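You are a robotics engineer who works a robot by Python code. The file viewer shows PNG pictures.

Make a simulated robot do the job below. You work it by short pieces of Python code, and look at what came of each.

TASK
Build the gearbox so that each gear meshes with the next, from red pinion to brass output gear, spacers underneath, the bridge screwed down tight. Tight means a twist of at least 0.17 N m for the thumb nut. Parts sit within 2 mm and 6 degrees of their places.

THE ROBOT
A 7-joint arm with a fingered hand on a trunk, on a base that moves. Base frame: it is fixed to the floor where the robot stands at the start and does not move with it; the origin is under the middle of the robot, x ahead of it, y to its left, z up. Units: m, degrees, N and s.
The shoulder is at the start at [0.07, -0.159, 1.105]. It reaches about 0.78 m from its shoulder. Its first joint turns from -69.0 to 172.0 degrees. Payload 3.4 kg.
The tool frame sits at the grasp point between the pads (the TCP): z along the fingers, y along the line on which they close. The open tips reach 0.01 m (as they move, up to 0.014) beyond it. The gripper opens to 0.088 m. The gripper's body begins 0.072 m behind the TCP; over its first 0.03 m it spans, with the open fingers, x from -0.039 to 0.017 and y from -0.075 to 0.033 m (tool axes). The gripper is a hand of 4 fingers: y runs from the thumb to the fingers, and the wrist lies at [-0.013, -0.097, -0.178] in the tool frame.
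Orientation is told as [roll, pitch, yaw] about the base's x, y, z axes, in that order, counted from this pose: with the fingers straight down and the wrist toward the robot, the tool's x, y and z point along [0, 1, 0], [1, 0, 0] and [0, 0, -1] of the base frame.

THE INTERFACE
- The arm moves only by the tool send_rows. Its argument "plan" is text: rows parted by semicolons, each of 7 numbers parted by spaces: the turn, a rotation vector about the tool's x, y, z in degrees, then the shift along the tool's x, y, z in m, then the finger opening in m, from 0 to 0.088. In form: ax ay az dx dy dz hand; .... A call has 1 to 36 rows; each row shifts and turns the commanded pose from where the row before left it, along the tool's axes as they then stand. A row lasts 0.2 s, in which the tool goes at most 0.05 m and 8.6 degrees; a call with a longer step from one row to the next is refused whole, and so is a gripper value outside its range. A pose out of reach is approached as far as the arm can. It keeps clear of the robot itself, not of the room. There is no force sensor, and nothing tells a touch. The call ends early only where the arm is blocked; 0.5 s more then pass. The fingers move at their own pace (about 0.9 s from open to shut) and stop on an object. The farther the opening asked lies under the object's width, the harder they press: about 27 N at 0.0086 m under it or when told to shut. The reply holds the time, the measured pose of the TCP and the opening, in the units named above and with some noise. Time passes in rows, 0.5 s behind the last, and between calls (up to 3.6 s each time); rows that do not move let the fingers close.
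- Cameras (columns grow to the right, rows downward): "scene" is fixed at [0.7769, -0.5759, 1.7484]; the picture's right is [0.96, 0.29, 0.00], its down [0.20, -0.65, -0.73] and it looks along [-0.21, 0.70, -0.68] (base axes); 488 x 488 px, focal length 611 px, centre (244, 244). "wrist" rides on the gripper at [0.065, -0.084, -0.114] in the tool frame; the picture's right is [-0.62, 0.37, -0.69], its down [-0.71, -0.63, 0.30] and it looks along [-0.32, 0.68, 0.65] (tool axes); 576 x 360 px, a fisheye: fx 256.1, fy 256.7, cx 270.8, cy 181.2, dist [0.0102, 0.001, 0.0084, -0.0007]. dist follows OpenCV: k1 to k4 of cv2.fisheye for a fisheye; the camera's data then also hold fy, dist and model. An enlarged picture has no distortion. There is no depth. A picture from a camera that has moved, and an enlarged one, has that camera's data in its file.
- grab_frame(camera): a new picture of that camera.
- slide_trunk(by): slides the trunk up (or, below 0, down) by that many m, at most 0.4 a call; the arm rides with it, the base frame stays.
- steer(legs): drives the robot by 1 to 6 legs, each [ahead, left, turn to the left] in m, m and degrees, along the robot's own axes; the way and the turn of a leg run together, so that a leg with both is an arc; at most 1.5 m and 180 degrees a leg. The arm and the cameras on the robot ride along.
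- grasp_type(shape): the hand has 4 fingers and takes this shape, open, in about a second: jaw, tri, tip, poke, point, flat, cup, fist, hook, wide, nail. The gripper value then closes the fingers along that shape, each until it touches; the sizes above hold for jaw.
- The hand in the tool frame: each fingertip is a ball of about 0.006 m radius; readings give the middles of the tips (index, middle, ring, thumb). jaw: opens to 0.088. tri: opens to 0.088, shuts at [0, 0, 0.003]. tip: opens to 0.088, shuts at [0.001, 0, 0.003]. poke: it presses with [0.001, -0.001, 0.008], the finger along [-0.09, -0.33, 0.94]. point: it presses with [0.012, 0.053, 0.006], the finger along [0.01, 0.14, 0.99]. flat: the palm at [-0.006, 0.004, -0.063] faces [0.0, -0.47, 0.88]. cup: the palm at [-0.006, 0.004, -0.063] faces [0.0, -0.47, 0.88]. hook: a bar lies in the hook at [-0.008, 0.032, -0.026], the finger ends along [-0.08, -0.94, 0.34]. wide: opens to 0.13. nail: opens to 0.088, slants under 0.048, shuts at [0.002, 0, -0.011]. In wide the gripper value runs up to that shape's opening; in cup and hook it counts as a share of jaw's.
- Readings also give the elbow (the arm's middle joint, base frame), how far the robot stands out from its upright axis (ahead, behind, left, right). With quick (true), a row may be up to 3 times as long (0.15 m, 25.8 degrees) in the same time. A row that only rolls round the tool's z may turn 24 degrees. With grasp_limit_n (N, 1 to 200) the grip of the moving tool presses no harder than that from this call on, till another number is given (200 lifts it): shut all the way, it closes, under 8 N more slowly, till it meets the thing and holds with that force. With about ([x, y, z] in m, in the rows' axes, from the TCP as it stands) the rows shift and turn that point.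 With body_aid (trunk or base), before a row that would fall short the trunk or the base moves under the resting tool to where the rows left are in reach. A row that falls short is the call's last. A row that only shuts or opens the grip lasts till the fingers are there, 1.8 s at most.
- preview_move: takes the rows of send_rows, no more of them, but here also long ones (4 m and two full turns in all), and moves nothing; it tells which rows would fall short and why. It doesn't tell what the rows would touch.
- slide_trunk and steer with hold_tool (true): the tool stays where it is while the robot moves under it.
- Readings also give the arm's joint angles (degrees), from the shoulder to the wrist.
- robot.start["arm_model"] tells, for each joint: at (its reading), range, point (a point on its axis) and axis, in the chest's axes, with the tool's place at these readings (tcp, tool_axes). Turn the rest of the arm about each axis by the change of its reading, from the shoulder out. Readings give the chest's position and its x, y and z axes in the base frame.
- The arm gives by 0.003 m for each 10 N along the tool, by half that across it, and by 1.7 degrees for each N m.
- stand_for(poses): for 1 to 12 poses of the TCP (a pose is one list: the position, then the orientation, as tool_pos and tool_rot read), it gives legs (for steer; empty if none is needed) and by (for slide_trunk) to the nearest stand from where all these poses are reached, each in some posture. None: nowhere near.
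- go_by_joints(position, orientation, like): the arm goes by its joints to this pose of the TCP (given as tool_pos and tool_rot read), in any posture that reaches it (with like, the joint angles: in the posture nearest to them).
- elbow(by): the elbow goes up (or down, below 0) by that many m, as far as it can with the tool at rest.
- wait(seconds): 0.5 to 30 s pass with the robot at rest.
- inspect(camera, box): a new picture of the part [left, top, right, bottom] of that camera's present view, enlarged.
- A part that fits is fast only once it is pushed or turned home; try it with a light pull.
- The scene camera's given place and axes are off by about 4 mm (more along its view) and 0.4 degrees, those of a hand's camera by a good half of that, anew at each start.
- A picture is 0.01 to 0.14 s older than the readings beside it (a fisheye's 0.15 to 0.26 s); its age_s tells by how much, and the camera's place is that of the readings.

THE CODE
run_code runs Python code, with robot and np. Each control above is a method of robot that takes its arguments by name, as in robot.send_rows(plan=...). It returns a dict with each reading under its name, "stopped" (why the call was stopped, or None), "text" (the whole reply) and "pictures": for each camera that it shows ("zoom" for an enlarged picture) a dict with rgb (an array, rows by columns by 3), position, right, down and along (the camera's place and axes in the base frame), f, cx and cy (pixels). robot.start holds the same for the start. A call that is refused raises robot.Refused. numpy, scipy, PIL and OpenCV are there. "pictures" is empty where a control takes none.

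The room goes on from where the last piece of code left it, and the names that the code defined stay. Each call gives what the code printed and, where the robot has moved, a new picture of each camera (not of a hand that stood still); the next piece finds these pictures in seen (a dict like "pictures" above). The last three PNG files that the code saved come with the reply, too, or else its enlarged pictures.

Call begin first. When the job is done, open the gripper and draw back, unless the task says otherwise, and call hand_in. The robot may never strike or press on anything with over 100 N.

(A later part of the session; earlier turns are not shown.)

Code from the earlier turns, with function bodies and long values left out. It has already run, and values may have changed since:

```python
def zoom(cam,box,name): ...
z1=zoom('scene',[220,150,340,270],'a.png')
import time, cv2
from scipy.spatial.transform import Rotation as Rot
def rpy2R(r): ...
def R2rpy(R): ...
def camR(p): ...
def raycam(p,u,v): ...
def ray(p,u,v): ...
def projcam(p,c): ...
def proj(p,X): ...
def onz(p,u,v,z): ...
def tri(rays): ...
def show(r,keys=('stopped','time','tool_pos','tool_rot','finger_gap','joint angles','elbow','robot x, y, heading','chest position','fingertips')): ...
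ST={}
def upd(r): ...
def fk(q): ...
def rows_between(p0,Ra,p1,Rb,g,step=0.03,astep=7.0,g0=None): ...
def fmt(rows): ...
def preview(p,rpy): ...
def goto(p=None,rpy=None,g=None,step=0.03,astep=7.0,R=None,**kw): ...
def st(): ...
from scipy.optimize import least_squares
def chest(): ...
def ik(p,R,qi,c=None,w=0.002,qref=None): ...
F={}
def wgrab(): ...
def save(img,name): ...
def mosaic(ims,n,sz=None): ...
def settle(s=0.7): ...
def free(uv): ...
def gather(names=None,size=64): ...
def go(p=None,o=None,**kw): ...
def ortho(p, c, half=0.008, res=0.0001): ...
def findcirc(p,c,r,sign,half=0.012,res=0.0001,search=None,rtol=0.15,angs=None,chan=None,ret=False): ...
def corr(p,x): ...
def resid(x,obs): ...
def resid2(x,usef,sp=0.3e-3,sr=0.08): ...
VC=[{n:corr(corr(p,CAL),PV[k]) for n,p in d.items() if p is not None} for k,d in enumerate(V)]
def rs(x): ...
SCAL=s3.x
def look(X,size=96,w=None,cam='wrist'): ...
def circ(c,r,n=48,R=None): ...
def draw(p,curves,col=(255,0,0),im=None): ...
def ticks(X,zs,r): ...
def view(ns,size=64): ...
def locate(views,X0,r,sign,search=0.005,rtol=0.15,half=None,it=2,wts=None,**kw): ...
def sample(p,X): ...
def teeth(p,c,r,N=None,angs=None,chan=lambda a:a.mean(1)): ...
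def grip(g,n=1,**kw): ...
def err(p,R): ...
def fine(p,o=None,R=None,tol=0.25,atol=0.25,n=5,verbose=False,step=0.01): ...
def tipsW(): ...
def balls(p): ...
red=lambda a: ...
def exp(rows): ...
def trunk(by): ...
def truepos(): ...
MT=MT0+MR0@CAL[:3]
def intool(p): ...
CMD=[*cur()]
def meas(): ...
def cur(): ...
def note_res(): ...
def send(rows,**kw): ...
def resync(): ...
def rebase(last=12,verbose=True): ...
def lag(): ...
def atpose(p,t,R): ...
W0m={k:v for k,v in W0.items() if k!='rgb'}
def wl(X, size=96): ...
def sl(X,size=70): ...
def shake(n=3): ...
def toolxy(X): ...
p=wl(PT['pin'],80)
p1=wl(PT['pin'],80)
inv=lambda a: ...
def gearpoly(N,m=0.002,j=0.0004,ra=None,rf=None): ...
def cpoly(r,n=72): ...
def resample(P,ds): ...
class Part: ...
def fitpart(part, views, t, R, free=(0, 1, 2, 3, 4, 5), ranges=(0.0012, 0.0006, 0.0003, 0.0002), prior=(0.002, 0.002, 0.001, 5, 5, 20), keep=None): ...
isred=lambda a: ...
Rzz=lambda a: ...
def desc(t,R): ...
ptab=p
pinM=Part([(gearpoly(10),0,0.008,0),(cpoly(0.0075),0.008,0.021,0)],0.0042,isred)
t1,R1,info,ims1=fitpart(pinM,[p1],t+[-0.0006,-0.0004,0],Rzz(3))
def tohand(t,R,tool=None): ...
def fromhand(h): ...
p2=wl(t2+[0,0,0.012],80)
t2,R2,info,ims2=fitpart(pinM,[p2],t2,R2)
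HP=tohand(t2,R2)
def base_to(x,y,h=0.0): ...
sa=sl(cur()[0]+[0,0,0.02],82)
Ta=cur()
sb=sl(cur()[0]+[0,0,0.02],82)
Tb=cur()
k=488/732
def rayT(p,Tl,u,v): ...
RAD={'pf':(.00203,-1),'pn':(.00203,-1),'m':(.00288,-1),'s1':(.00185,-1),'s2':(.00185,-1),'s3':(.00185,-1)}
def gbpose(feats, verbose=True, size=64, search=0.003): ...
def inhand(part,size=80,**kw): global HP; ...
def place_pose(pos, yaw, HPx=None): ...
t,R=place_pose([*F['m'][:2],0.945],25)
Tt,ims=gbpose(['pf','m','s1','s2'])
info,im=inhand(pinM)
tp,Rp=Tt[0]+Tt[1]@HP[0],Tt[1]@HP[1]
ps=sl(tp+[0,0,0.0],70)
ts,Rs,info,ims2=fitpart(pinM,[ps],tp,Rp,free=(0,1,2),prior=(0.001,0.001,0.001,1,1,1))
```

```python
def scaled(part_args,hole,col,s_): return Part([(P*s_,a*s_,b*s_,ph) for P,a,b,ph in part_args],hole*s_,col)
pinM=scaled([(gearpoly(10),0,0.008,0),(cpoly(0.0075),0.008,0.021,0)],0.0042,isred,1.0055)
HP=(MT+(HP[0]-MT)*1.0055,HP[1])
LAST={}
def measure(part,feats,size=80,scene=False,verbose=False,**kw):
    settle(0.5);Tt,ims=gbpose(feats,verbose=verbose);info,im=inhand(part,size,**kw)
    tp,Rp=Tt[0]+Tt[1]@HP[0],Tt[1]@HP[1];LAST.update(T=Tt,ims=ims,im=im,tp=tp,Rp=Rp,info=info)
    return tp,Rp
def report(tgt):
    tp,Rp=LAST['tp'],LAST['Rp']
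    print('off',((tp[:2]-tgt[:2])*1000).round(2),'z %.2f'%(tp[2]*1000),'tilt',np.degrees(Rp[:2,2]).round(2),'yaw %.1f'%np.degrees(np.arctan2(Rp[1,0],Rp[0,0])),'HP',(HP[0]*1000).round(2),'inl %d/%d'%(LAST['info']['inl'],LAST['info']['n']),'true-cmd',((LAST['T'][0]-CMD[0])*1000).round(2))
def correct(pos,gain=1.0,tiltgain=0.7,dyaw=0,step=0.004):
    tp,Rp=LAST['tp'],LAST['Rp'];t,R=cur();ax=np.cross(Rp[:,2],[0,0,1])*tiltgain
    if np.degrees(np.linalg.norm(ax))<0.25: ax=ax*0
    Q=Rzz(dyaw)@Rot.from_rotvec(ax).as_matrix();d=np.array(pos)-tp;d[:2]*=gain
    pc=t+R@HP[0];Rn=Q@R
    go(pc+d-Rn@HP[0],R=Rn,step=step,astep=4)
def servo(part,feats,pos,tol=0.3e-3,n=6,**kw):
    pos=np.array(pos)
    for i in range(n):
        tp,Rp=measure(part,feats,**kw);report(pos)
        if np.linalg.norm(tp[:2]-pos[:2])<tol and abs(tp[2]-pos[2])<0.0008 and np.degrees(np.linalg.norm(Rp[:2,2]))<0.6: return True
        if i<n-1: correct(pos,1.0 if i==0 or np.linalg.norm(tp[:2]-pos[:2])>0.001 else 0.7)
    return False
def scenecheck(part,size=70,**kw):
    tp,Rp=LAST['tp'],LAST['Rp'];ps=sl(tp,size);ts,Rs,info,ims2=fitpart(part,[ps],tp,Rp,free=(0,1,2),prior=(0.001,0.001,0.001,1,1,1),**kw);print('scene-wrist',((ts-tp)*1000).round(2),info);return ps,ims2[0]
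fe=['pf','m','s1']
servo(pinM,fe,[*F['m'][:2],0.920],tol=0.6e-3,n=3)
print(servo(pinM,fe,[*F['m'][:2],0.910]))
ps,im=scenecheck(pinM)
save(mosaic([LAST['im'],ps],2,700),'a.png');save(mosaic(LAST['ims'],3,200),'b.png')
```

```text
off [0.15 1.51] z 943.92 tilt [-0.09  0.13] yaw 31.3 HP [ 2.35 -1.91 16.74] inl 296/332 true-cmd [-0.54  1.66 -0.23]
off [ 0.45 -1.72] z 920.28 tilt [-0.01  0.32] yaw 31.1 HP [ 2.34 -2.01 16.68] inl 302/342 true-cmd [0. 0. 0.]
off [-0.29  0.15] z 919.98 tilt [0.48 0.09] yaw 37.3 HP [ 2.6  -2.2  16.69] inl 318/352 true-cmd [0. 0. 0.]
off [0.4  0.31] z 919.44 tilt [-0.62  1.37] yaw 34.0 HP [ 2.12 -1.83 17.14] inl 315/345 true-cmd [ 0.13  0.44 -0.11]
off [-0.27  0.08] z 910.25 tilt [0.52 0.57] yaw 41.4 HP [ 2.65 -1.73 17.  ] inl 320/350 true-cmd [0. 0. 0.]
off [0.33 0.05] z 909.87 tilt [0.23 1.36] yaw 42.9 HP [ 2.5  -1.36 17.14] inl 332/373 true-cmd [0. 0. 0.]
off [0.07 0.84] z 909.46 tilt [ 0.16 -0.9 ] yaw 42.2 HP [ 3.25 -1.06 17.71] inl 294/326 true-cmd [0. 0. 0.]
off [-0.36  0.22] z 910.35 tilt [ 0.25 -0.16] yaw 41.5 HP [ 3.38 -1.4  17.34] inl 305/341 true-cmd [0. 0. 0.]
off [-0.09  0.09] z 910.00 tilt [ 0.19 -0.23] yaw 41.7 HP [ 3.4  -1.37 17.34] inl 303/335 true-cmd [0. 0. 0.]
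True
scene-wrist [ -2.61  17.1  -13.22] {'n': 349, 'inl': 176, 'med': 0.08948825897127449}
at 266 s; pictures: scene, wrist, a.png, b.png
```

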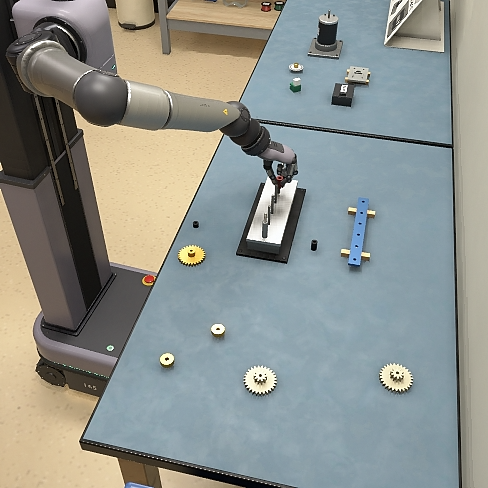

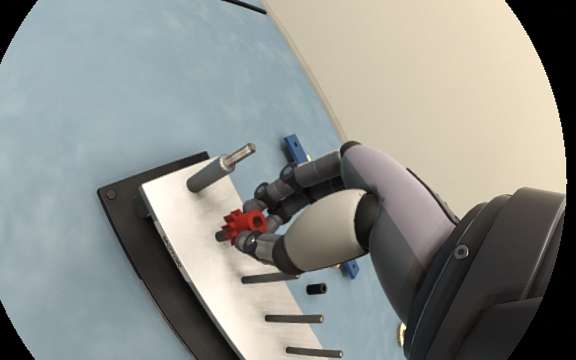

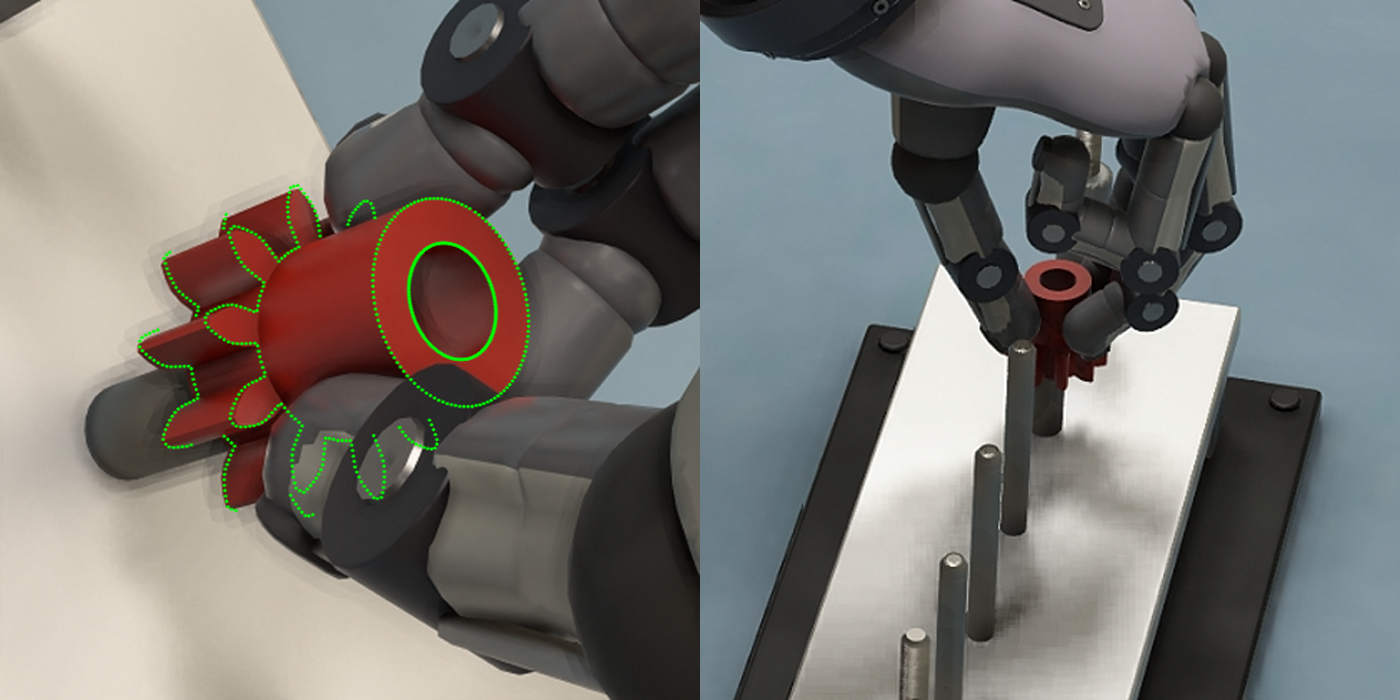

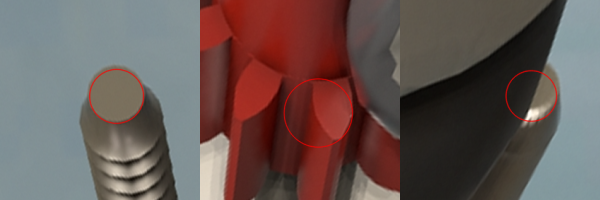

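```python
def edge_search(p,uv,nn,k,im=None,thr=0.03):
    if im is None: im=cv2.GaussianBlur(np.log(p['rgb'].astype(np.float32)+25),(0,0),1.0)
    s_=np.arange(-k-1,k+1.01,0.5);q=(uv[:,None]+s_[None,:,None]*nn[:,None]-0.5).astype(np.float32)
    pr_=cv2.remap(im,q[...,0],q[...,1],cv2.INTER_LINEAR);g=np.linalg.norm(pr_[:,2:]-pr_[:,:-2],axis=2);ss=s_[1:-1]
    j=np.clip(np.argmax(g*np.exp(-0.5*(ss/k)**2),1),1,len(ss)-2);ii=np.arange(len(j));gm=g[ii,j]
    off=ss[j]+0.25*np.clip((g[ii,j-1]-g[ii,j+1])/(g[ii,j-1]-2*gm+g[ii,j+1]-1e-9),-1,1)
    H,W=im.shape[:2];ok=(gm>thr)&(gm>=g[ii,j-1])&(gm>=g[ii,j+1])&(uv[:,0]>k+3)&(uv[:,1]>k+3)&(uv[:,0]<W-k-3)&(uv[:,1]<H-k-3)
    return uv+off[:,None]*nn,ok
cs=[onz(corr(z1,SCAL),u,v,0.889) for u,v in[(193,108),(319,124),(247,383),(107,362)]];print(np.array(cs))
SH=['pf','m','s1','s2','s3','pn']
ctr=np.mean(cs,0);ang=np.arctan2(F['pn'][0]-F['pf'][0],F['pf'][1]-F['pn'][1])
# geometry: 12 xy, r_post,r_motor,r_shaft, plate cx,cy,ang,hl,hw,z
GE=np.r_[np.concatenate([F[n][:2] for n in SH]),0.006,0.0039,0.0029,ctr[0],ctr[1],ang,np.linalg.norm(cs[0]-cs[3])/2,np.linalg.norm(cs[0]-cs[1])/2,0.889]
print(GE[15:])
ZR={'pf':(0.891,0.928),'pn':(0.891,0.928),'m':(0.890,0.905),'s1':(0.891,0.938),'s2':(0.891,0.938),'s3':(0.891,0.938)}
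def gbedges(g,cam,zr=None,plate=True):
    X=[];Tn=[];lab=[];zr=zr or ZR
    for i,n in enumerate(SH):
        if n not in zr or zr[n] is None: continue
        c=g[2*i:2*i+2];r=g[12] if n[0]=='p' else g[13] if n=='m' else g[14]
        d=cam[:2]-c;L=np.linalg.norm(d);d=d/L;e=np.array([-d[1],d[0]]);ca=min(r/L,0.9);zs=np.arange(*zr[n],0.001)
        for sg in(-1,1):
            q=c+r*(ca*d+sg*np.sqrt(1-ca*ca)*e);X.append(np.c_[np.tile(q,(len(zs),1)),zs]);Tn.append(np.tile([0,0,1.],(len(zs),1)));lab+=[n]*len(zs)
    if plate:
        cx,cy,a,hl,hw,z=g[15:21];u=np.array([-np.sin(a),np.cos(a),0]);v=np.array([np.cos(a),np.sin(a),0]);c=np.array([cx,cy,z])
        for sg in(-1,1):
            s_=np.linspace(-.98,.98,80)[:,None];X.append(c+sg*hw*v+s_*hl*u);Tn.append(np.tile(u,(80,1)));lab+=['L%d'%sg]*80
            s_=np.linspace(-.95,.95,30)[:,None];X.append(c+sg*hl*u+s_*hw*v);Tn.append(np.tile(v,(30,1)));lab+=['E%d'%sg]*30
    return np.vstack(X),np.vstack(Tn),np.array(lab)
def match(p,X,Tn,rg,im=None):
    dep=(X-p['position'])@p['along'];uv=proj(p,X);tn=proj(p,X+1e-4*Tn)-uv;tn/=np.linalg.norm(tn,axis=1)[:,None];nn=np.c_[-tn[:,1],tn[:,0]]
    H,W=p['rgb'].shape[:2];ins=(dep>0.02)&(uv[:,0]>0)&(uv[:,1]>0)&(uv[:,0]<W)&(uv[:,1]<H)
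    if ins.sum()==0: return uv,nn,ins,dep/p['f']
    k=max(2.5,rg*p['f']/np.median(dep[ins]));e_,ok=edge_search(p,np.clip(uv,-50,1000),nn,k,im)
    return e_,nn,ok&ins,dep/p['f']
views=[(k,p) for k,d in enumerate(VC) for n,p in d.items() if n in SH and k not in(7,)]
for k,p in views: p['lg']=cv2.GaussianBlur(np.log(p['rgb'].astype(np.float32)+25),(0,0),1.0)
ks=sorted(set(k for k,p in views));pvx=np.zeros((len(ks),6))
for rg in (0.001,0.0005,0.0003):
    D=[]
    for k,p in views:
        q=corr(p,pvx[ks.index(k)]);X,Tn,lab=gbedges(GE,q['position']);D.append(match(q,X,Tn,rg,p['lg']))
    def f(x):
        g=x[:21];pv=x[21:].reshape(-1,6);o=[];cache={}
        for (k,p),(e_,nn,ok,mpp) in zip(views,D):
            q=corr(p,pv[ks.index(k)])
            if k not in cache: cache[k]=gbedges(g,q['position'])[0]
            o.append((np.sum((proj(q,cache[k][ok])-e_[ok])*nn[ok],1)*mpp[ok])/max(rg/4,8e-5))
        return np.r_[np.concatenate(o),(pv[:,:3]/0.00003).ravel(),(np.degrees(pv[:,3:])/0.01).ravel()]
    s_=least_squares(f,np.r_[GE,pvx.ravel()],loss='soft_l1',x_scale=1e-3,max_nfev=8);GE=s_.x[:21];pvx=s_.x[21:].reshape(-1,6)
    print(rg,len(s_.fun),np.median(np.abs(s_.fun))*max(rg/4,8e-5)*1000,GE[12:]*1000)
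print((GE[:12].reshape(6,2)-np.array([F[n][:2] for n in SH]))*1000);print(np.linalg.norm(np.diff(GE[:12].reshape(6,2),axis=0),axis=1)*1000)
```

```text
[[0.5046 0.538  0.889 ]
 [0.5775 0.5444 0.889 ]
 [0.5912 0.3234 0.889 ]
 [0.5186 0.3177 0.889 ]]
[0.548  0.4309 0.0611 0.1104 0.0366 0.889 ]
0.001 7544 0.02919242808263426 [  5.9618   3.9816   2.9584 548.0728 430.9198  61.0393 110.5767  36.3541 887.777 ]
0.0005 7778 0.02352142966253158 [  5.965    3.983    2.9626 548.194  430.8651  60.8761 110.6682  36.3281 887.4724]
0.0003 7430 0.01899044132438459 [  5.9656   3.9811   2.9627 548.2742 430.858   60.7749 110.6684  36.3012 887.4715]
[[ 0.1117  0.0233]
 [ 0.2856 -0.0814]
 [ 0.3213 -0.1646]
 [ 0.2898 -0.1256]
 [ 0.2608 -0.2338]
 [ 0.0971 -0.2131]]
[40.7046 37.1926 37.1876 37.1787 40.7255]
at 266 s; pictures: none, as the robot has not moved
```

```python
for i,n in enumerate(SH): F[n][:2]=GE[2*i:2*i+2]
PZ=0.8878
handpoly2=np.array([[243,200],[258,180],[290,158],[345,136],[440,185],[576,175],[576,360],[400,360],[345,268],[290,282],[232,258],[236,235]],np.float32)
OCC=[]   # world cylinders that hide things: (x,y,r,z0,z1)
def hidden(X,cam,occ):
    h=np.zeros(len(X),bool)
    for cx,cy,r,z0,z1 in occ:
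        d=cam-X
        for z in np.linspace(z0,z1,max(2,int((z1-z0)/0.001))):
            t=(z-X[:,2])/d[:,2];q=X[:,:2]+t[:,None]*d[:,:2];h|=(t>=-0.003)&(np.hypot(q[:,0]-cx,q[:,1]-cy)<r)
    return h
def gbpose(anchors,verbose=True,size=130,held=None,hp=None,zr=None,extra=None):
    t0,R0_=cur();x=np.r_[OFF[0],0,0,0];ps=[wl(a,size) for a in anchors]
    lg=[cv2.GaussianBlur(np.log(p['rgb'].astype(np.float32)+25),(0,0),1.0) for p in ps]
    pose=lambda x:(t0+x[:3],Rot.from_rotvec(x[3:]).as_matrix()@R0_)
    hp=handpoly2 if hp is None else hp
    for rg in (0.002,0.001,0.0005,0.0003):
        t,R=pose(x);wc=atpose(W0m,t,R);X,Tn,lab=gbedges(GE,wc['position'],zr)
        if extra is not None: X,Tn,lab=np.vstack([X,extra[0]]),np.vstack([Tn,extra[1]]),np.r_[lab,['x']*len(extra[0])]
        occ=list(OCC)
        if held is not None:
            b=t+R@HP[0];occ+=[(b[0],b[1],np.linalg.norm(P,axis=1).max()+0.001,b[2]+z0,b[2]+z1) for P,z0,z1,ph in held.prisms]
        v=~hidden(X,wc['position'],occ)&np.array([cv2.pointPolygonTest(hp,(float(a),float(b)),False)<0 for a,b in proj(wc,X)])
        X,Tn,lab=X[v],Tn[v],lab[v];D=[match(atpose(p,t,R),X,Tn,rg,l) for p,l in zip(ps,lg)];sg=max(rg/4,8e-5)
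        def f(x):
            t,R=pose(x)
            return np.r_[np.concatenate([np.sum((proj(atpose(p,t,R),X[ok])-e_[ok])*nn[ok],1)*mpp[ok]/sg for p,(e_,nn,ok,mpp) in zip(ps,D) if ok.any()]),(x[:3]-OFF[0])/0.001*3,np.degrees(x[3:])/0.15*3]
        s_=least_squares(f,x,loss='soft_l1' if rg>0.0007 else 'cauchy',x_scale=1e-3);x=s_.x
    t,R=pose(x);ims=[]
    for p,(e_,nn,ok,mpp) in zip(ps,D):
        im=np.ascontiguousarray(p['rgb']).copy()
        for u,o in zip(proj(atpose(p,t,R),X)-0.5,ok):
            if abs(u).max()<2000: cv2.circle(im,(int(round(u[0]*8)),int(round(u[1]*8))),8,(0,255,0) if o else (255,0,0),-1,cv2.LINE_AA,3)
        ims.append(im)
    r_=np.abs(s_.fun[:-6]);sd=np.sqrt(np.diag(np.linalg.inv(s_.jac.T@s_.jac)))*3
    LAST['gb']='gb n=%d inl=%d d=%s rot=%s sd=%s'%(len(r_),(r_<1.5).sum(),(x[:3]*1000).round(2),np.degrees(x[3:]).round(2),(sd[:3]*1000).round(2))
    if verbose: print(LAST['gb'])
    if (r_<1.5).sum()>40: OFF[0]=0.5*OFF[0]+0.5*x[:3]
    else: print('WEAK FIX',LAST['gb'])
    return (t,R),ims
OFF=[np.array([-0.0006,0.0017,-0.0003])]
def at(n,z): return np.array([*F[n][:2],z])
def measure(part,feats,size=80,verbose=True,gk={},**kw):
    settle(0.5);info,im=inhand(part,size,**kw);Tt,ims=gbpose(feats,verbose=verbose,held=part,**gk)
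    tp,Rp=Tt[0]+Tt[1]@HP[0],Tt[1]@HP[1];LAST.update(T=Tt,ims=ims,im=im,tp=tp,Rp=Rp,info=info)
    return tp,Rp
def scenehole(part,size=70):
    tp,Rp=LAST['tp'],LAST['Rp'];ps=sl(tp,size);top=tp+Rp[:,2]*part.H
    X,rr,sc,vis=findcirc(ps,top,part.hole,1,half=part.hole+0.004,search=0.002,rtol=0.1)
    cam=LAST['T'][0]+LAST['T'][1]@MT;d=(top-cam)/np.linalg.norm(top-cam);Y,e=tri([(cam,d),(ps['position'],(X-ps['position'])/np.linalg.norm(X-ps['position']))])
    print('scene: hole off',((X-top)*1000).round(2),'score %.2f'%sc,'depth corr %.2f'%((Y-top)@d*1000),e);return ps
fe=[at('pf',0.905)+[-0.01,-0.01,0],at('s1',0.895)+[-0.02,0,0]]
measure(pinM,fe);report(F['m']);ps=scenehole(pinM);print(ST['fingertips'])
save(mosaic([LAST['im'],ps]+LAST['ims'],2,576),'a.png')
```

```text
gb n=297 inl=274 d=[ 0.48  1.4  -1.87] rot=[ 0.15 -0.14 -0.08] sd=[0.09 0.04 0.15]
off [0.13 1.63] z 908.14 tilt [ 0.1 -0.4] yaw 41.6 HP [ 3.41 -1.39 17.34] inl 310/344 true-cmd [ 0.48  1.4  -1.87]
scene: hole off [-0.01  1.11  0.  ] score 0.60 depth corr -0.34 [0.31, 0.31]
[[0.0081, 0.0101, 0.0035], [-0.0071, 0.0052, 0.0019], [-0.021, -0.0035, -0.055], [0.001, -0.0113, 0.0027]]
at 267 s; pictures: scene, wrist, a.png
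```

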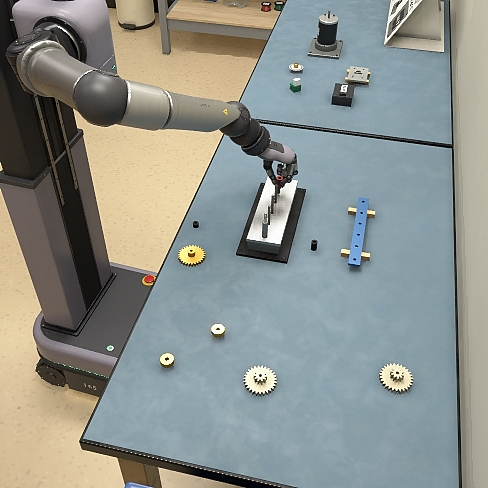

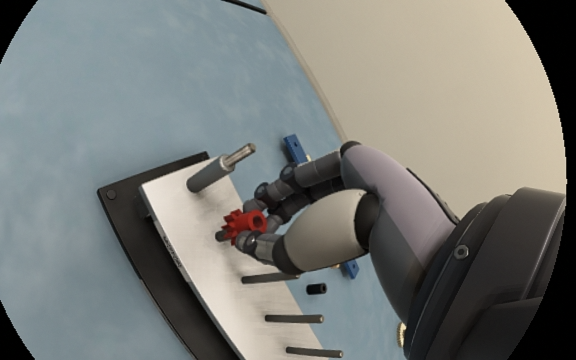

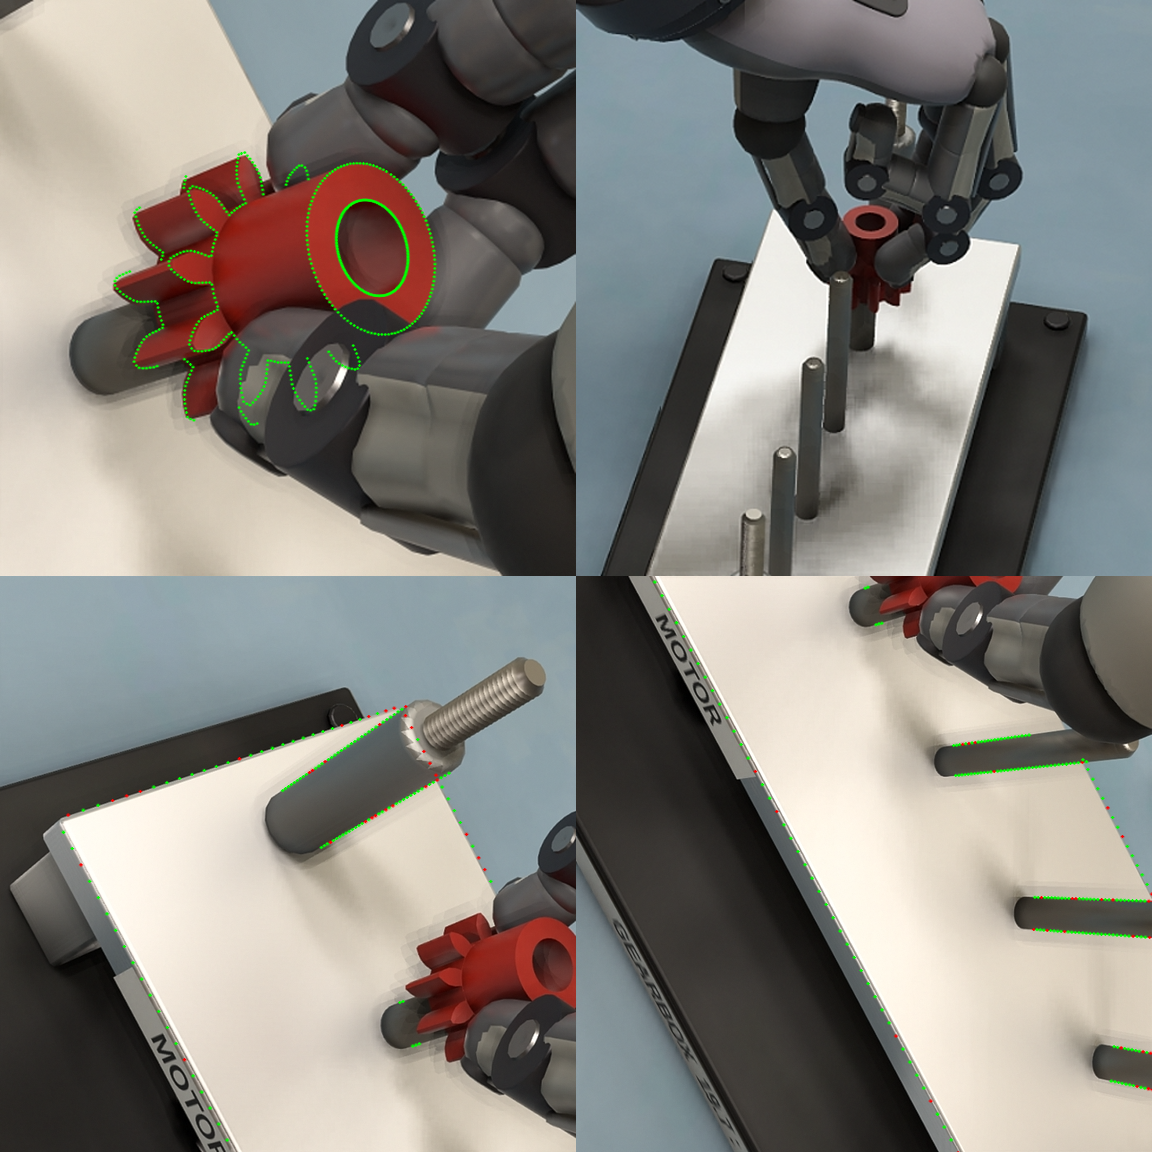

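```python
_gbe=gbedges
GZ=np.array([0.8885,0.9535,0.00203])
def gbedges(g,cam,zr=None,plate=False,gz=None):
    gz=GZ if gz is None else gz;zr=zr or ZR
    X,Tn,lab=_gbe(g,cam,zr,plate);X=[X];Tn=[Tn];lab=list(lab)
    for i,n in enumerate(SH):
        if n not in zr or zr[n] is None: continue
        c=g[2*i:2*i+2];r=g[12] if n[0]=='p' else g[13] if n=='m' else g[14];a0=np.arctan2(*(cam[:2]-c)[::-1])
        if zr[n][0]<0.892:
            a=a0+np.radians(np.linspace(-60,60,13));X.append(np.c_[c[0]+r*np.cos(a),c[1]+r*np.sin(a),gz[0]+0*a]);Tn.append(np.c_[-np.sin(a),np.cos(a),0*a]);lab+=['foot']*13
        if n[0]=='p':
            a=a0+np.radians(np.linspace(-110,110,30));r=gz[2];X.append(np.c_[c[0]+r*np.cos(a),c[1]+r*np.sin(a),gz[1]+0*a]);Tn.append(np.c_[-np.sin(a),np.cos(a),0*a]);lab+=['top']*30
    return np.vstack(X),np.vstack(Tn),np.array(lab)
for rg in (0.0008,0.0004):
    D=[]
    for k,p in views:
        q=corr(p,pvx[ks.index(k)]);X,Tn,lab=gbedges(GE,q['position']);D.append(match(q,X,Tn,rg,p['lg']))
    def f(x):
        g=np.r_[x[:15],GE[15:]];o=[];cache={}
        for (k,p),(e_,nn,ok,mpp) in zip(views,D):
            q=corr(p,pvx[ks.index(k)])
            if k not in cache: cache[k]=gbedges(g,q['position'],gz=x[15:])[0]
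            o.append((np.sum((proj(q,cache[k][ok])-e_[ok])*nn[ok],1)*mpp[ok])/max(rg/4,8e-5))
        return np.concatenate(o)
    s_=least_squares(f,np.r_[GE[:15],GZ],loss='soft_l1',x_scale=1e-3,max_nfev=8);print((s_.x[:15]-GE[:15]).round(5)*1000);GE[:15]=s_.x[:15];GZ=s_.x[15:];print(GZ*1000)
for i,n in enumerate(SH): F[n][:2]=GE[2*i:2*i+2]
fe=[at('pf',0.925),at('s1',0.895)+[-0.01,0,0]]
def servo(part,feats,pos,tol=0.3e-3,n=6,ttol=0.7,**kw):
    pos=np.array(pos)
    for i in range(n):
        tp,Rp=measure(part,feats,**kw);report(pos)
        if np.linalg.norm(tp[:2]-pos[:2])<tol and abs(tp[2]-pos[2])<0.0009 and np.degrees(np.linalg.norm(Rp[:2,2]))<ttol: return True
        if i<n-1: correct(pos,1.0 if i==0 or np.linalg.norm(tp[:2]-pos[:2])>0.001 else 0.7)
    return False
print(servo(pinM,fe,at('m',0.9095),tol=0.35e-3));ps=scenehole(pinM)
save(mosaic([LAST['im'],ps]+LAST['ims'],2,576),'a.png')
```

```text
[ 0.01 -0.01 -0.   -0.01 -0.   -0.   -0.   -0.   -0.   -0.    0.05 -0.04 -0.    0.01  0.  ]
[888.8619 953.2985   2.0091]
[-0.    0.    0.    0.01  0.    0.    0.    0.   -0.   -0.   -0.01  0.01 -0.   -0.   -0.  ]
[888.8705 953.2931   2.003 ]
gb n=318 inl=314 d=[ 0.62  1.34 -0.99] rot=[ 0.04 -0.22 -0.16] sd=[0.07 0.03 0.09]
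off [0.43 1.55] z 908.92 tilt [-0.11 -0.35] yaw 41.9 HP [ 3.36 -1.27 17.44] inl 317/351 true-cmd [ 0.62  1.34 -0.99]
gb n=321 inl=319 d=[ 0.49  1.26 -0.34] rot=[-0.27  0.05 -0.14] sd=[0.07 0.03 0.09]
off [-0.45  0.04] z 910.32 tilt [0.92 0.46] yaw 40.1 HP [ 3.66 -1.39 17.25] inl 317/348 true-cmd [ 0.49  1.26 -0.34]
gb n=305 inl=302 d=[-0.06  1.09 -0.85] rot=[ 0.27 -0.13 -0.13] sd=[0.07 0.03 0.09]
off [-0.61  0.02] z 908.98 tilt [ 0.11 -0.43] yaw 40.3 HP [ 3.66 -1.36 17.29] inl 313/344 true-cmd [-0.06  1.09 -0.85]
gb n=311 inl=307 d=[ 0.09  0.49 -1.16] rot=[ 0.13 -0.16 -0.17] sd=[0.07 0.03 0.08]
off [ 0.44 -0.64] z 908.76 tilt [-0.22  0.01] yaw 41.0 HP [ 3.46 -0.97 17.73] inl 322/359 true-cmd [ 0.09  0.49 -1.16]
gb n=324 inl=321 d=[ 0.13  0.91 -0.57] rot=[ 0.15 -0.17 -0.13] sd=[0.07 0.03 0.08]
off [0.77 0.01] z 909.60 tilt [-0.46  0.38] yaw 40.9 HP [ 3.02 -0.55 18.25] inl 327/358 true-cmd [ 0.13  0.91 -0.57]
gb n=315 inl=308 d=[-0.03  0.54 -0.27] rot=[-0.2   0.   -0.13] sd=[0.07 0.03 0.09]
off [-1.07 -0.31] z 910.63 tilt [0.66 0.37] yaw 39.6 HP [ 3.62 -1.42 17.37] inl 303/333 true-cmd [-0.03  0.54 -0.27]
False
scene: hole off [0.14 0.21 0.  ] score 0.62 depth corr 0.05 [0.1, 0.1]
at 273 s; pictures: scene, wrist, a.png
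```

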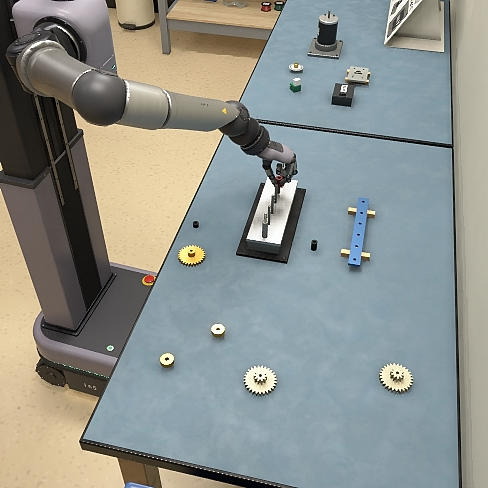

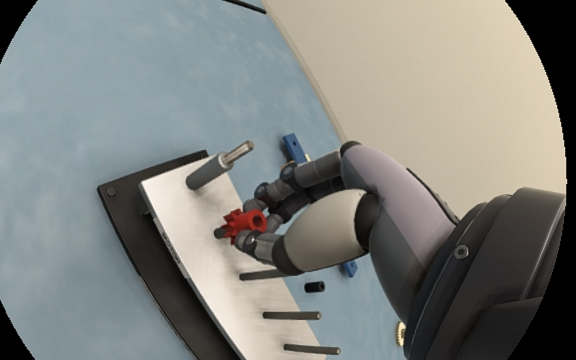

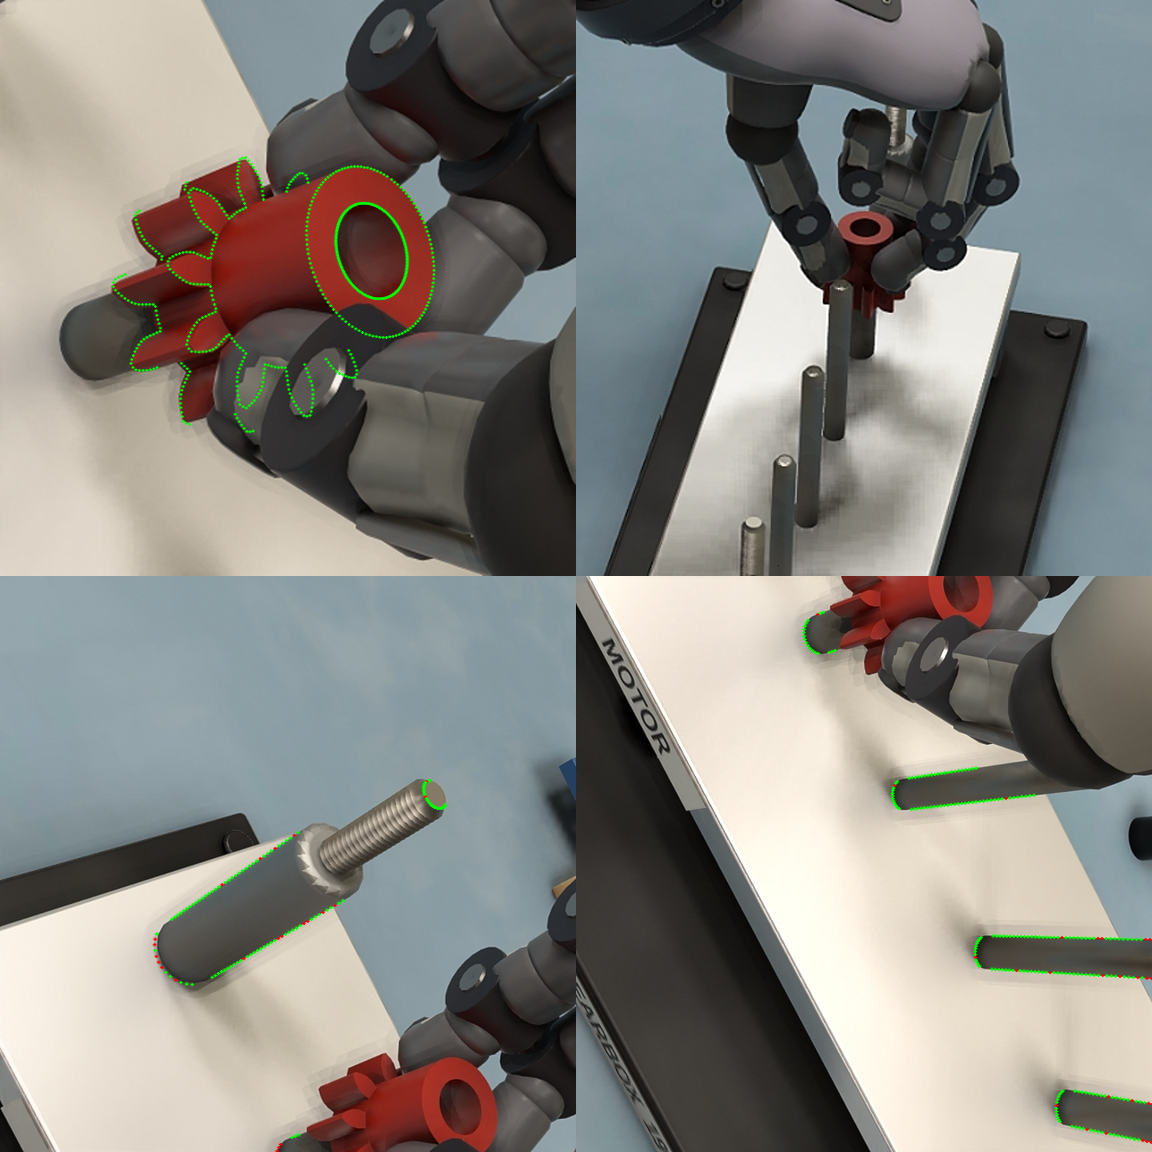

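```python
FZ=(0,1,3,4,5)
def servo(part,feats,pos,tol=0.4e-3,n=6,ttol=1.2,**kw):
    pos=np.array(pos)
    for i in range(n):
        tp,Rp=measure(part,feats,verbose=False,**kw);report(pos);tl=np.degrees(np.linalg.norm(Rp[:2,2]))
        if np.linalg.norm(tp[:2]-pos[:2])<tol and abs(tp[2]-pos[2])<0.001 and tl<ttol: return True
        if i<n-1: correct(pos,1.0 if np.linalg.norm(tp[:2]-pos[:2])>0.0012 else 0.75,tiltgain=0.7 if tl>ttol*0.8 else 0)
    return False
ok=servo(pinM,fe,at('m',0.9095),free=FZ);print(ok)
def down(dz,step=0.001):
    t,R=cur();go(t-[0,0,dz],R=R,step=step)
if ok:
    for dz in (0.003,0.002,0.002):
        down(dz);measure(pinM,fe,verbose=False);report(F['m'])
ps=scenehole(pinM)
save(mosaic([LAST['im'],ps],2,576),'a.png')
```

```text
off [-0.76 -0.55] z 910.67 tilt [-0.04  0.62] yaw 40.1 HP [ 3.16 -1.28 17.38] inl 331/364 true-cmd [-0.05  0.66 -0.23]
off [-0.22 -0.37] z 908.90 tilt [-0.89  1.57] yaw 39.4 HP [ 2.44 -1.22 17.37] inl 316/347 true-cmd [-0.43  1.06 -0.84]
off [-0.44 -0.41] z 910.10 tilt [-0.39  0.02] yaw 39.6 HP [ 2.48 -1.2  17.38] inl 314/347 true-cmd [-0.85  0.6  -0.25]
off [ 0.02 -0.47] z 909.27 tilt [-0.5  -0.13] yaw 40.1 HP [ 2.51 -1.14 17.38] inl 321/356 true-cmd [-0.76  0.18 -0.48]
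off [0.15 0.43] z 909.56 tilt [-0.37 -0.16] yaw 39.8 HP [ 2.53 -1.18 17.38] inl 321/348 true-cmd [-0.56  0.71 -0.42]
off [0.12 0.42] z 909.52 tilt [-0.41 -0.1 ] yaw 39.9 HP [ 2.51 -1.18 17.38] inl 317/356 true-cmd [-0.49  1.05 -0.4 ]
False
scene: hole off [-0.12  0.35  0.  ] score 0.59 depth corr -0.20 [0.06, 0.06]
at 279 s; pictures: scene, wrist, a.png
```

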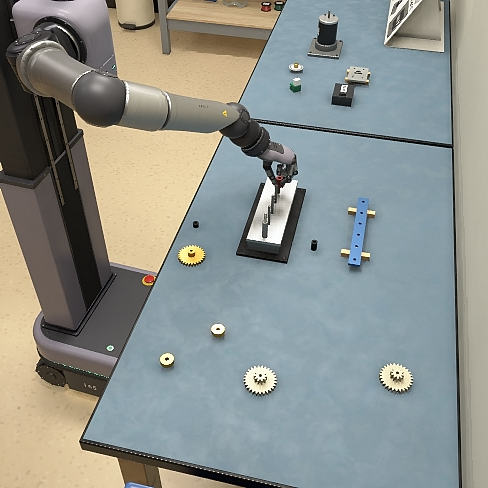

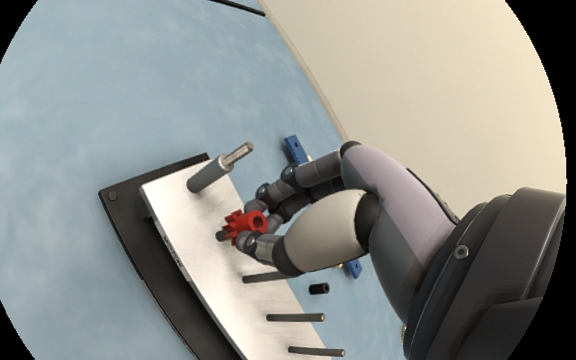

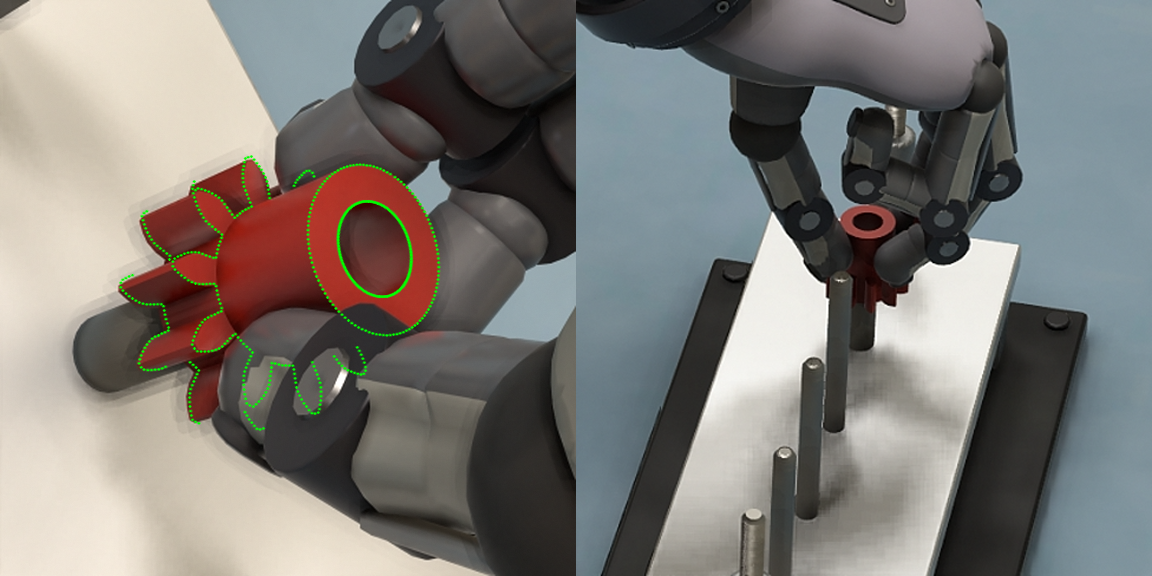

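```python
for dz in (0.003,0.002,0.002):
    down(dz);measure(pinM,fe,verbose=False);report(F['m']);print(lag())
ps=scenehole(pinM)
save(mosaic([LAST['im'],ps],2,576),'a.png')
```

```text
off [-0.02  0.23] z 907.48 tilt [ 1.   -0.98] yaw 40.0 HP [ 2.92 -1.73 17.15] inl 327/354 true-cmd [0.06 0.72 0.35]
(array([2.1, 0.3, 0.8]), array([ 0.1, -0. , -0.1]))
off [-0.75  0.45] z 904.84 tilt [ 1.16 -0.7 ] yaw 41.4 HP [ 2.91 -2.12 17.11] inl 322/343 true-cmd [-0.33  1.13 -0.32]
(array([ 0.3, -0.5, -0.4]), array([ 0.1, -0. , -0.1]))
off [-0.47  0.38] z 902.96 tilt [0.57 0.03] yaw 41.6 HP [ 2.44 -1.98 17.28] inl 312/350 true-cmd [-0.37  1.42 -0.03]
(array([-0.5,  0.7,  0.5]), array([ 0.1, -0. , -0.1]))
scene: hole off [-0.04  0.19  0.  ] score 0.55 depth corr -0.09 [0.04, 0.04]
at 283 s; pictures: scene, wrist, a.png
```

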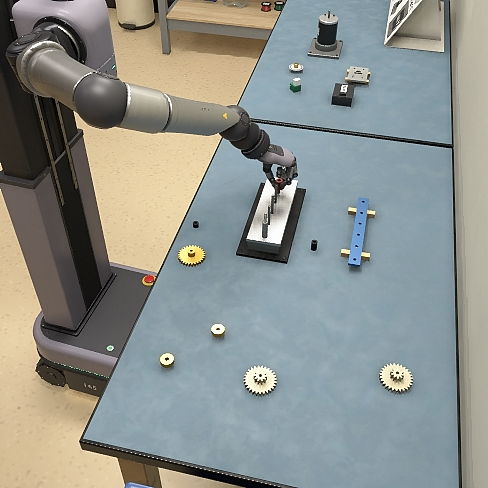

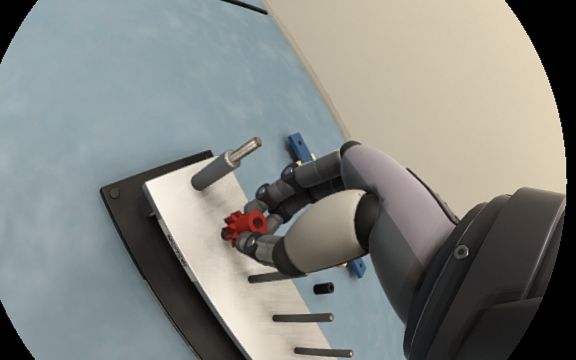

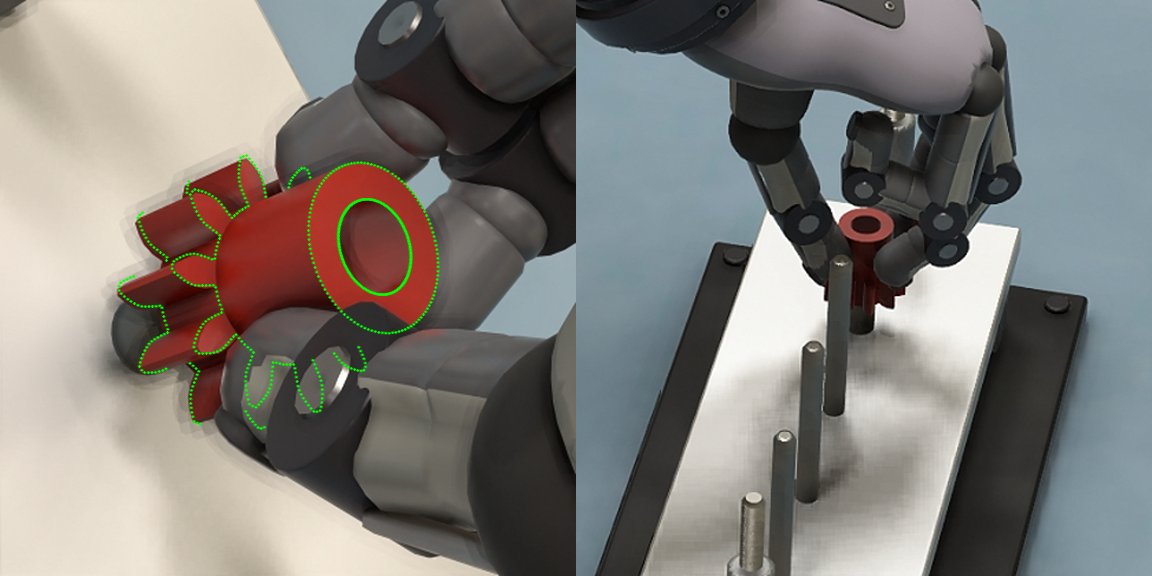

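```python
for dz in (0.004,0.004,0.003,0.002,0.0015):
    z0=LAST['tp'][2];down(dz);measure(pinM,fe,verbose=False);report(F['m']);print(lag())
    if z0-LAST['tp'][2]<dz-0.0015: print('held up');break
ps=scenehole(pinM)
save(mosaic([LAST['im'],ps],2,576),'a.png')
```

```text
off [-0.65  0.39] z 898.85 tilt [ 0.68 -0.12] yaw 42.1 HP [ 2.55 -2.08 17.18] inl 327/360 true-cmd [-0.41  1.37 -0.22]
(array([1.1, 0.4, 1.3]), array([ 0.1, -0. , -0.1]))
off [-0.63  0.48] z 895.25 tilt [ 0.41 -0.11] yaw 43.2 HP [ 2.38 -1.99 17.2 ] inl 326/357 true-cmd [-0.55  1.58  0.2 ]
(array([ 0.7,  0.8, -0.3]), array([ 0.1, -0. , -0.1]))
off [-0.29  0.34] z 890.88 tilt [0.41 0.03] yaw 40.8 HP [ 2.44 -2.07 17.48] inl 310/350 true-cmd [-0.11  1.41 -0.9 ]
(array([-1. ,  0.5,  0.7]), array([ 0.1, -0. , -0.1]))
off [-0.49  0.04] z 890.31 tilt [0.77 0.13] yaw 39.9 HP [ 2.44 -2.14 17.45] inl 321/354 true-cmd [-0.25  1.12  0.51]
(array([0.4, 0.5, 1.2]), array([ 0.1, -0. , -0.1]))
off [-0.32  0.07] z 890.27 tilt [ 0.56 -0.17] yaw 40.4 HP [ 2.38 -1.91 17.43] inl 331/364 true-cmd [-0.33  1.1   1.94]
(array([0.3, 0.5, 2.6]), array([ 0.2, -0.1, -0.1]))
scene: hole off [-0.24  1.    0.  ] score 0.44 depth corr -0.49 [0.2, 0.2]
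at 290 s; pictures: scene, wrist, a.png
```

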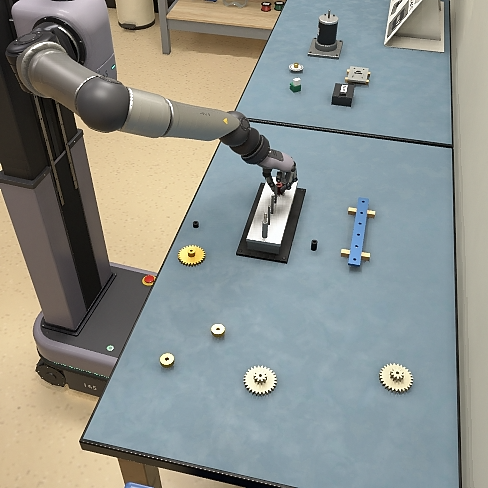

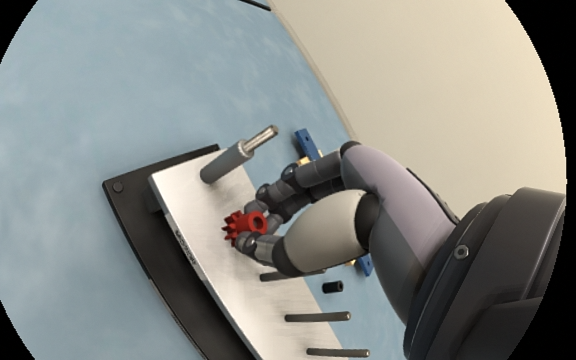

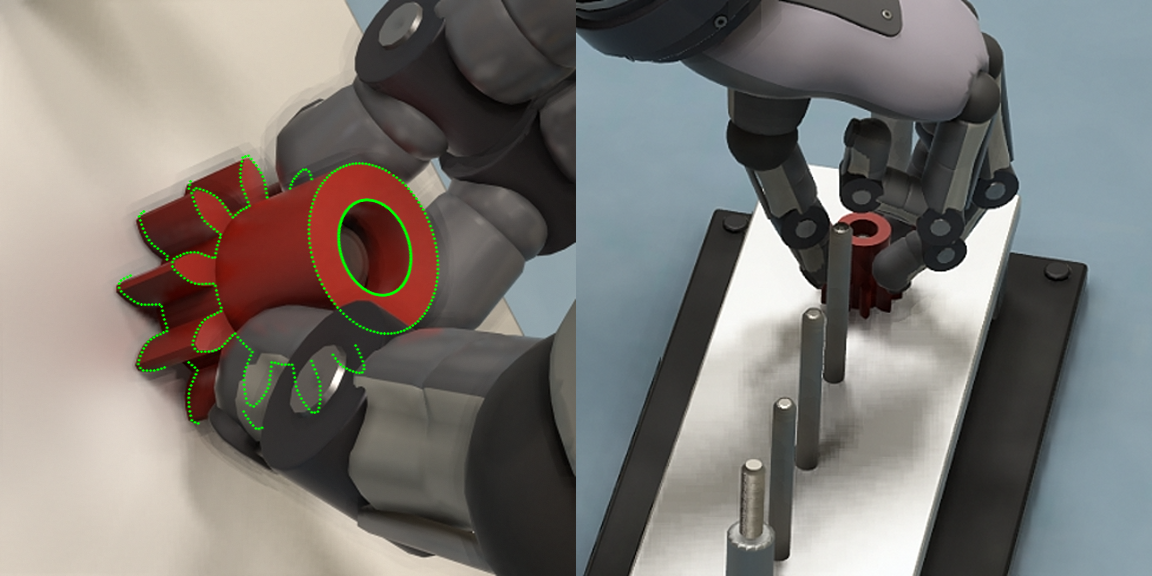

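```python
down(-0.0015);grip(0.03,3);down(-0.012,0.003);settle(0.5)
fe=[at('pf',0.925),at('s1',0.895)+[-0.01,0,0]]
def seat(part,pos,yaw,feats,size=80,free=(0,1,2,5),gk={},**kw):
    settle(0.5);Tt,ims=gbpose(feats,verbose=False,**gk);p=atpose(wl(np.array(pos)+[0,0,part.H/2],size),*Tt)
    t,R,info,im=fitpart(part,[p],pos,Rzz(yaw),free=free,**kw);print('seat',((t-pos)*1000).round(2),desc(t,R),info,LAST['gb']);return t,R,p,im[0]
OCC=[(*F['m'][:2],0.013,0.888,0.897),(*F['m'][:2],0.0085,0.897,0.911)]
t1,R1,p1,im1=seat(pinM,at('m',0.8895),40,fe)
down(-0.05,0.008)
t2,R2,p2,im2=seat(pinM,at('m',0.8895),40,fe)
t,R=cur();go(t+[0,0,0.02],R=R);go([0.56,0.47,0.99],[0,0,-15],step=0.01)
t3,R3,p3,im3=seat(pinM,at('m',0.8895),40,fe)
ps=sl(at('m',0.9),60)
t,R,info,ims=fitpart(pinM,[p1,p2,p3,ps],at('m',0.8895),Rzz(40));print(desc(t,R),t-at('m',GZ[0]),info)
save(mosaic([p1,p2,p3,ps],2,576),'a.png')
```

```text
seat [ 0.63 -0.07 -0.09] t=[545.49 486.45 889.41] tilt=[0. 0.] yaw=40.9 {'n': 419, 'inl': 373, 'med': 0.022658153945436427} gb n=239 inl=232 d=[ 0.09  1.75 -0.49] rot=[ 0.16 -0.07 -0.1 ] sd=[0.08 0.03 0.09]
seat [ 0.62 -0.04 -0.45] t=[545.48 486.48 889.05] tilt=[0. 0.] yaw=40.8 {'n': 462, 'inl': 391, 'med': 0.02630264592479181} gb n=357 inl=351 d=[0.28 1.76 0.14] rot=[ 0.16 -0.09 -0.1 ] sd=[0.09 0.05 0.1 ]
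seat [ 0.19 -0.33 -0.25] t=[545.05 486.19 889.25] tilt=[0. 0.] yaw=40.8 {'n': 468, 'inl': 383, 'med': 0.029617318036432777} gb n=426 inl=394 d=[1.03 2.09 0.18] rot=[ 0.01 -0.   -0.01] sd=[0.08 0.06 0.19]
t=[544.43 486.76 890.53] tilt=[ 0.42 -0.34] yaw=40.8 [-0.0004  0.0002  0.0017] {'n': 1623, 'inl': 1063, 'med': 0.06355993040657516}
at 300 s; pictures: scene, wrist, a.png
```

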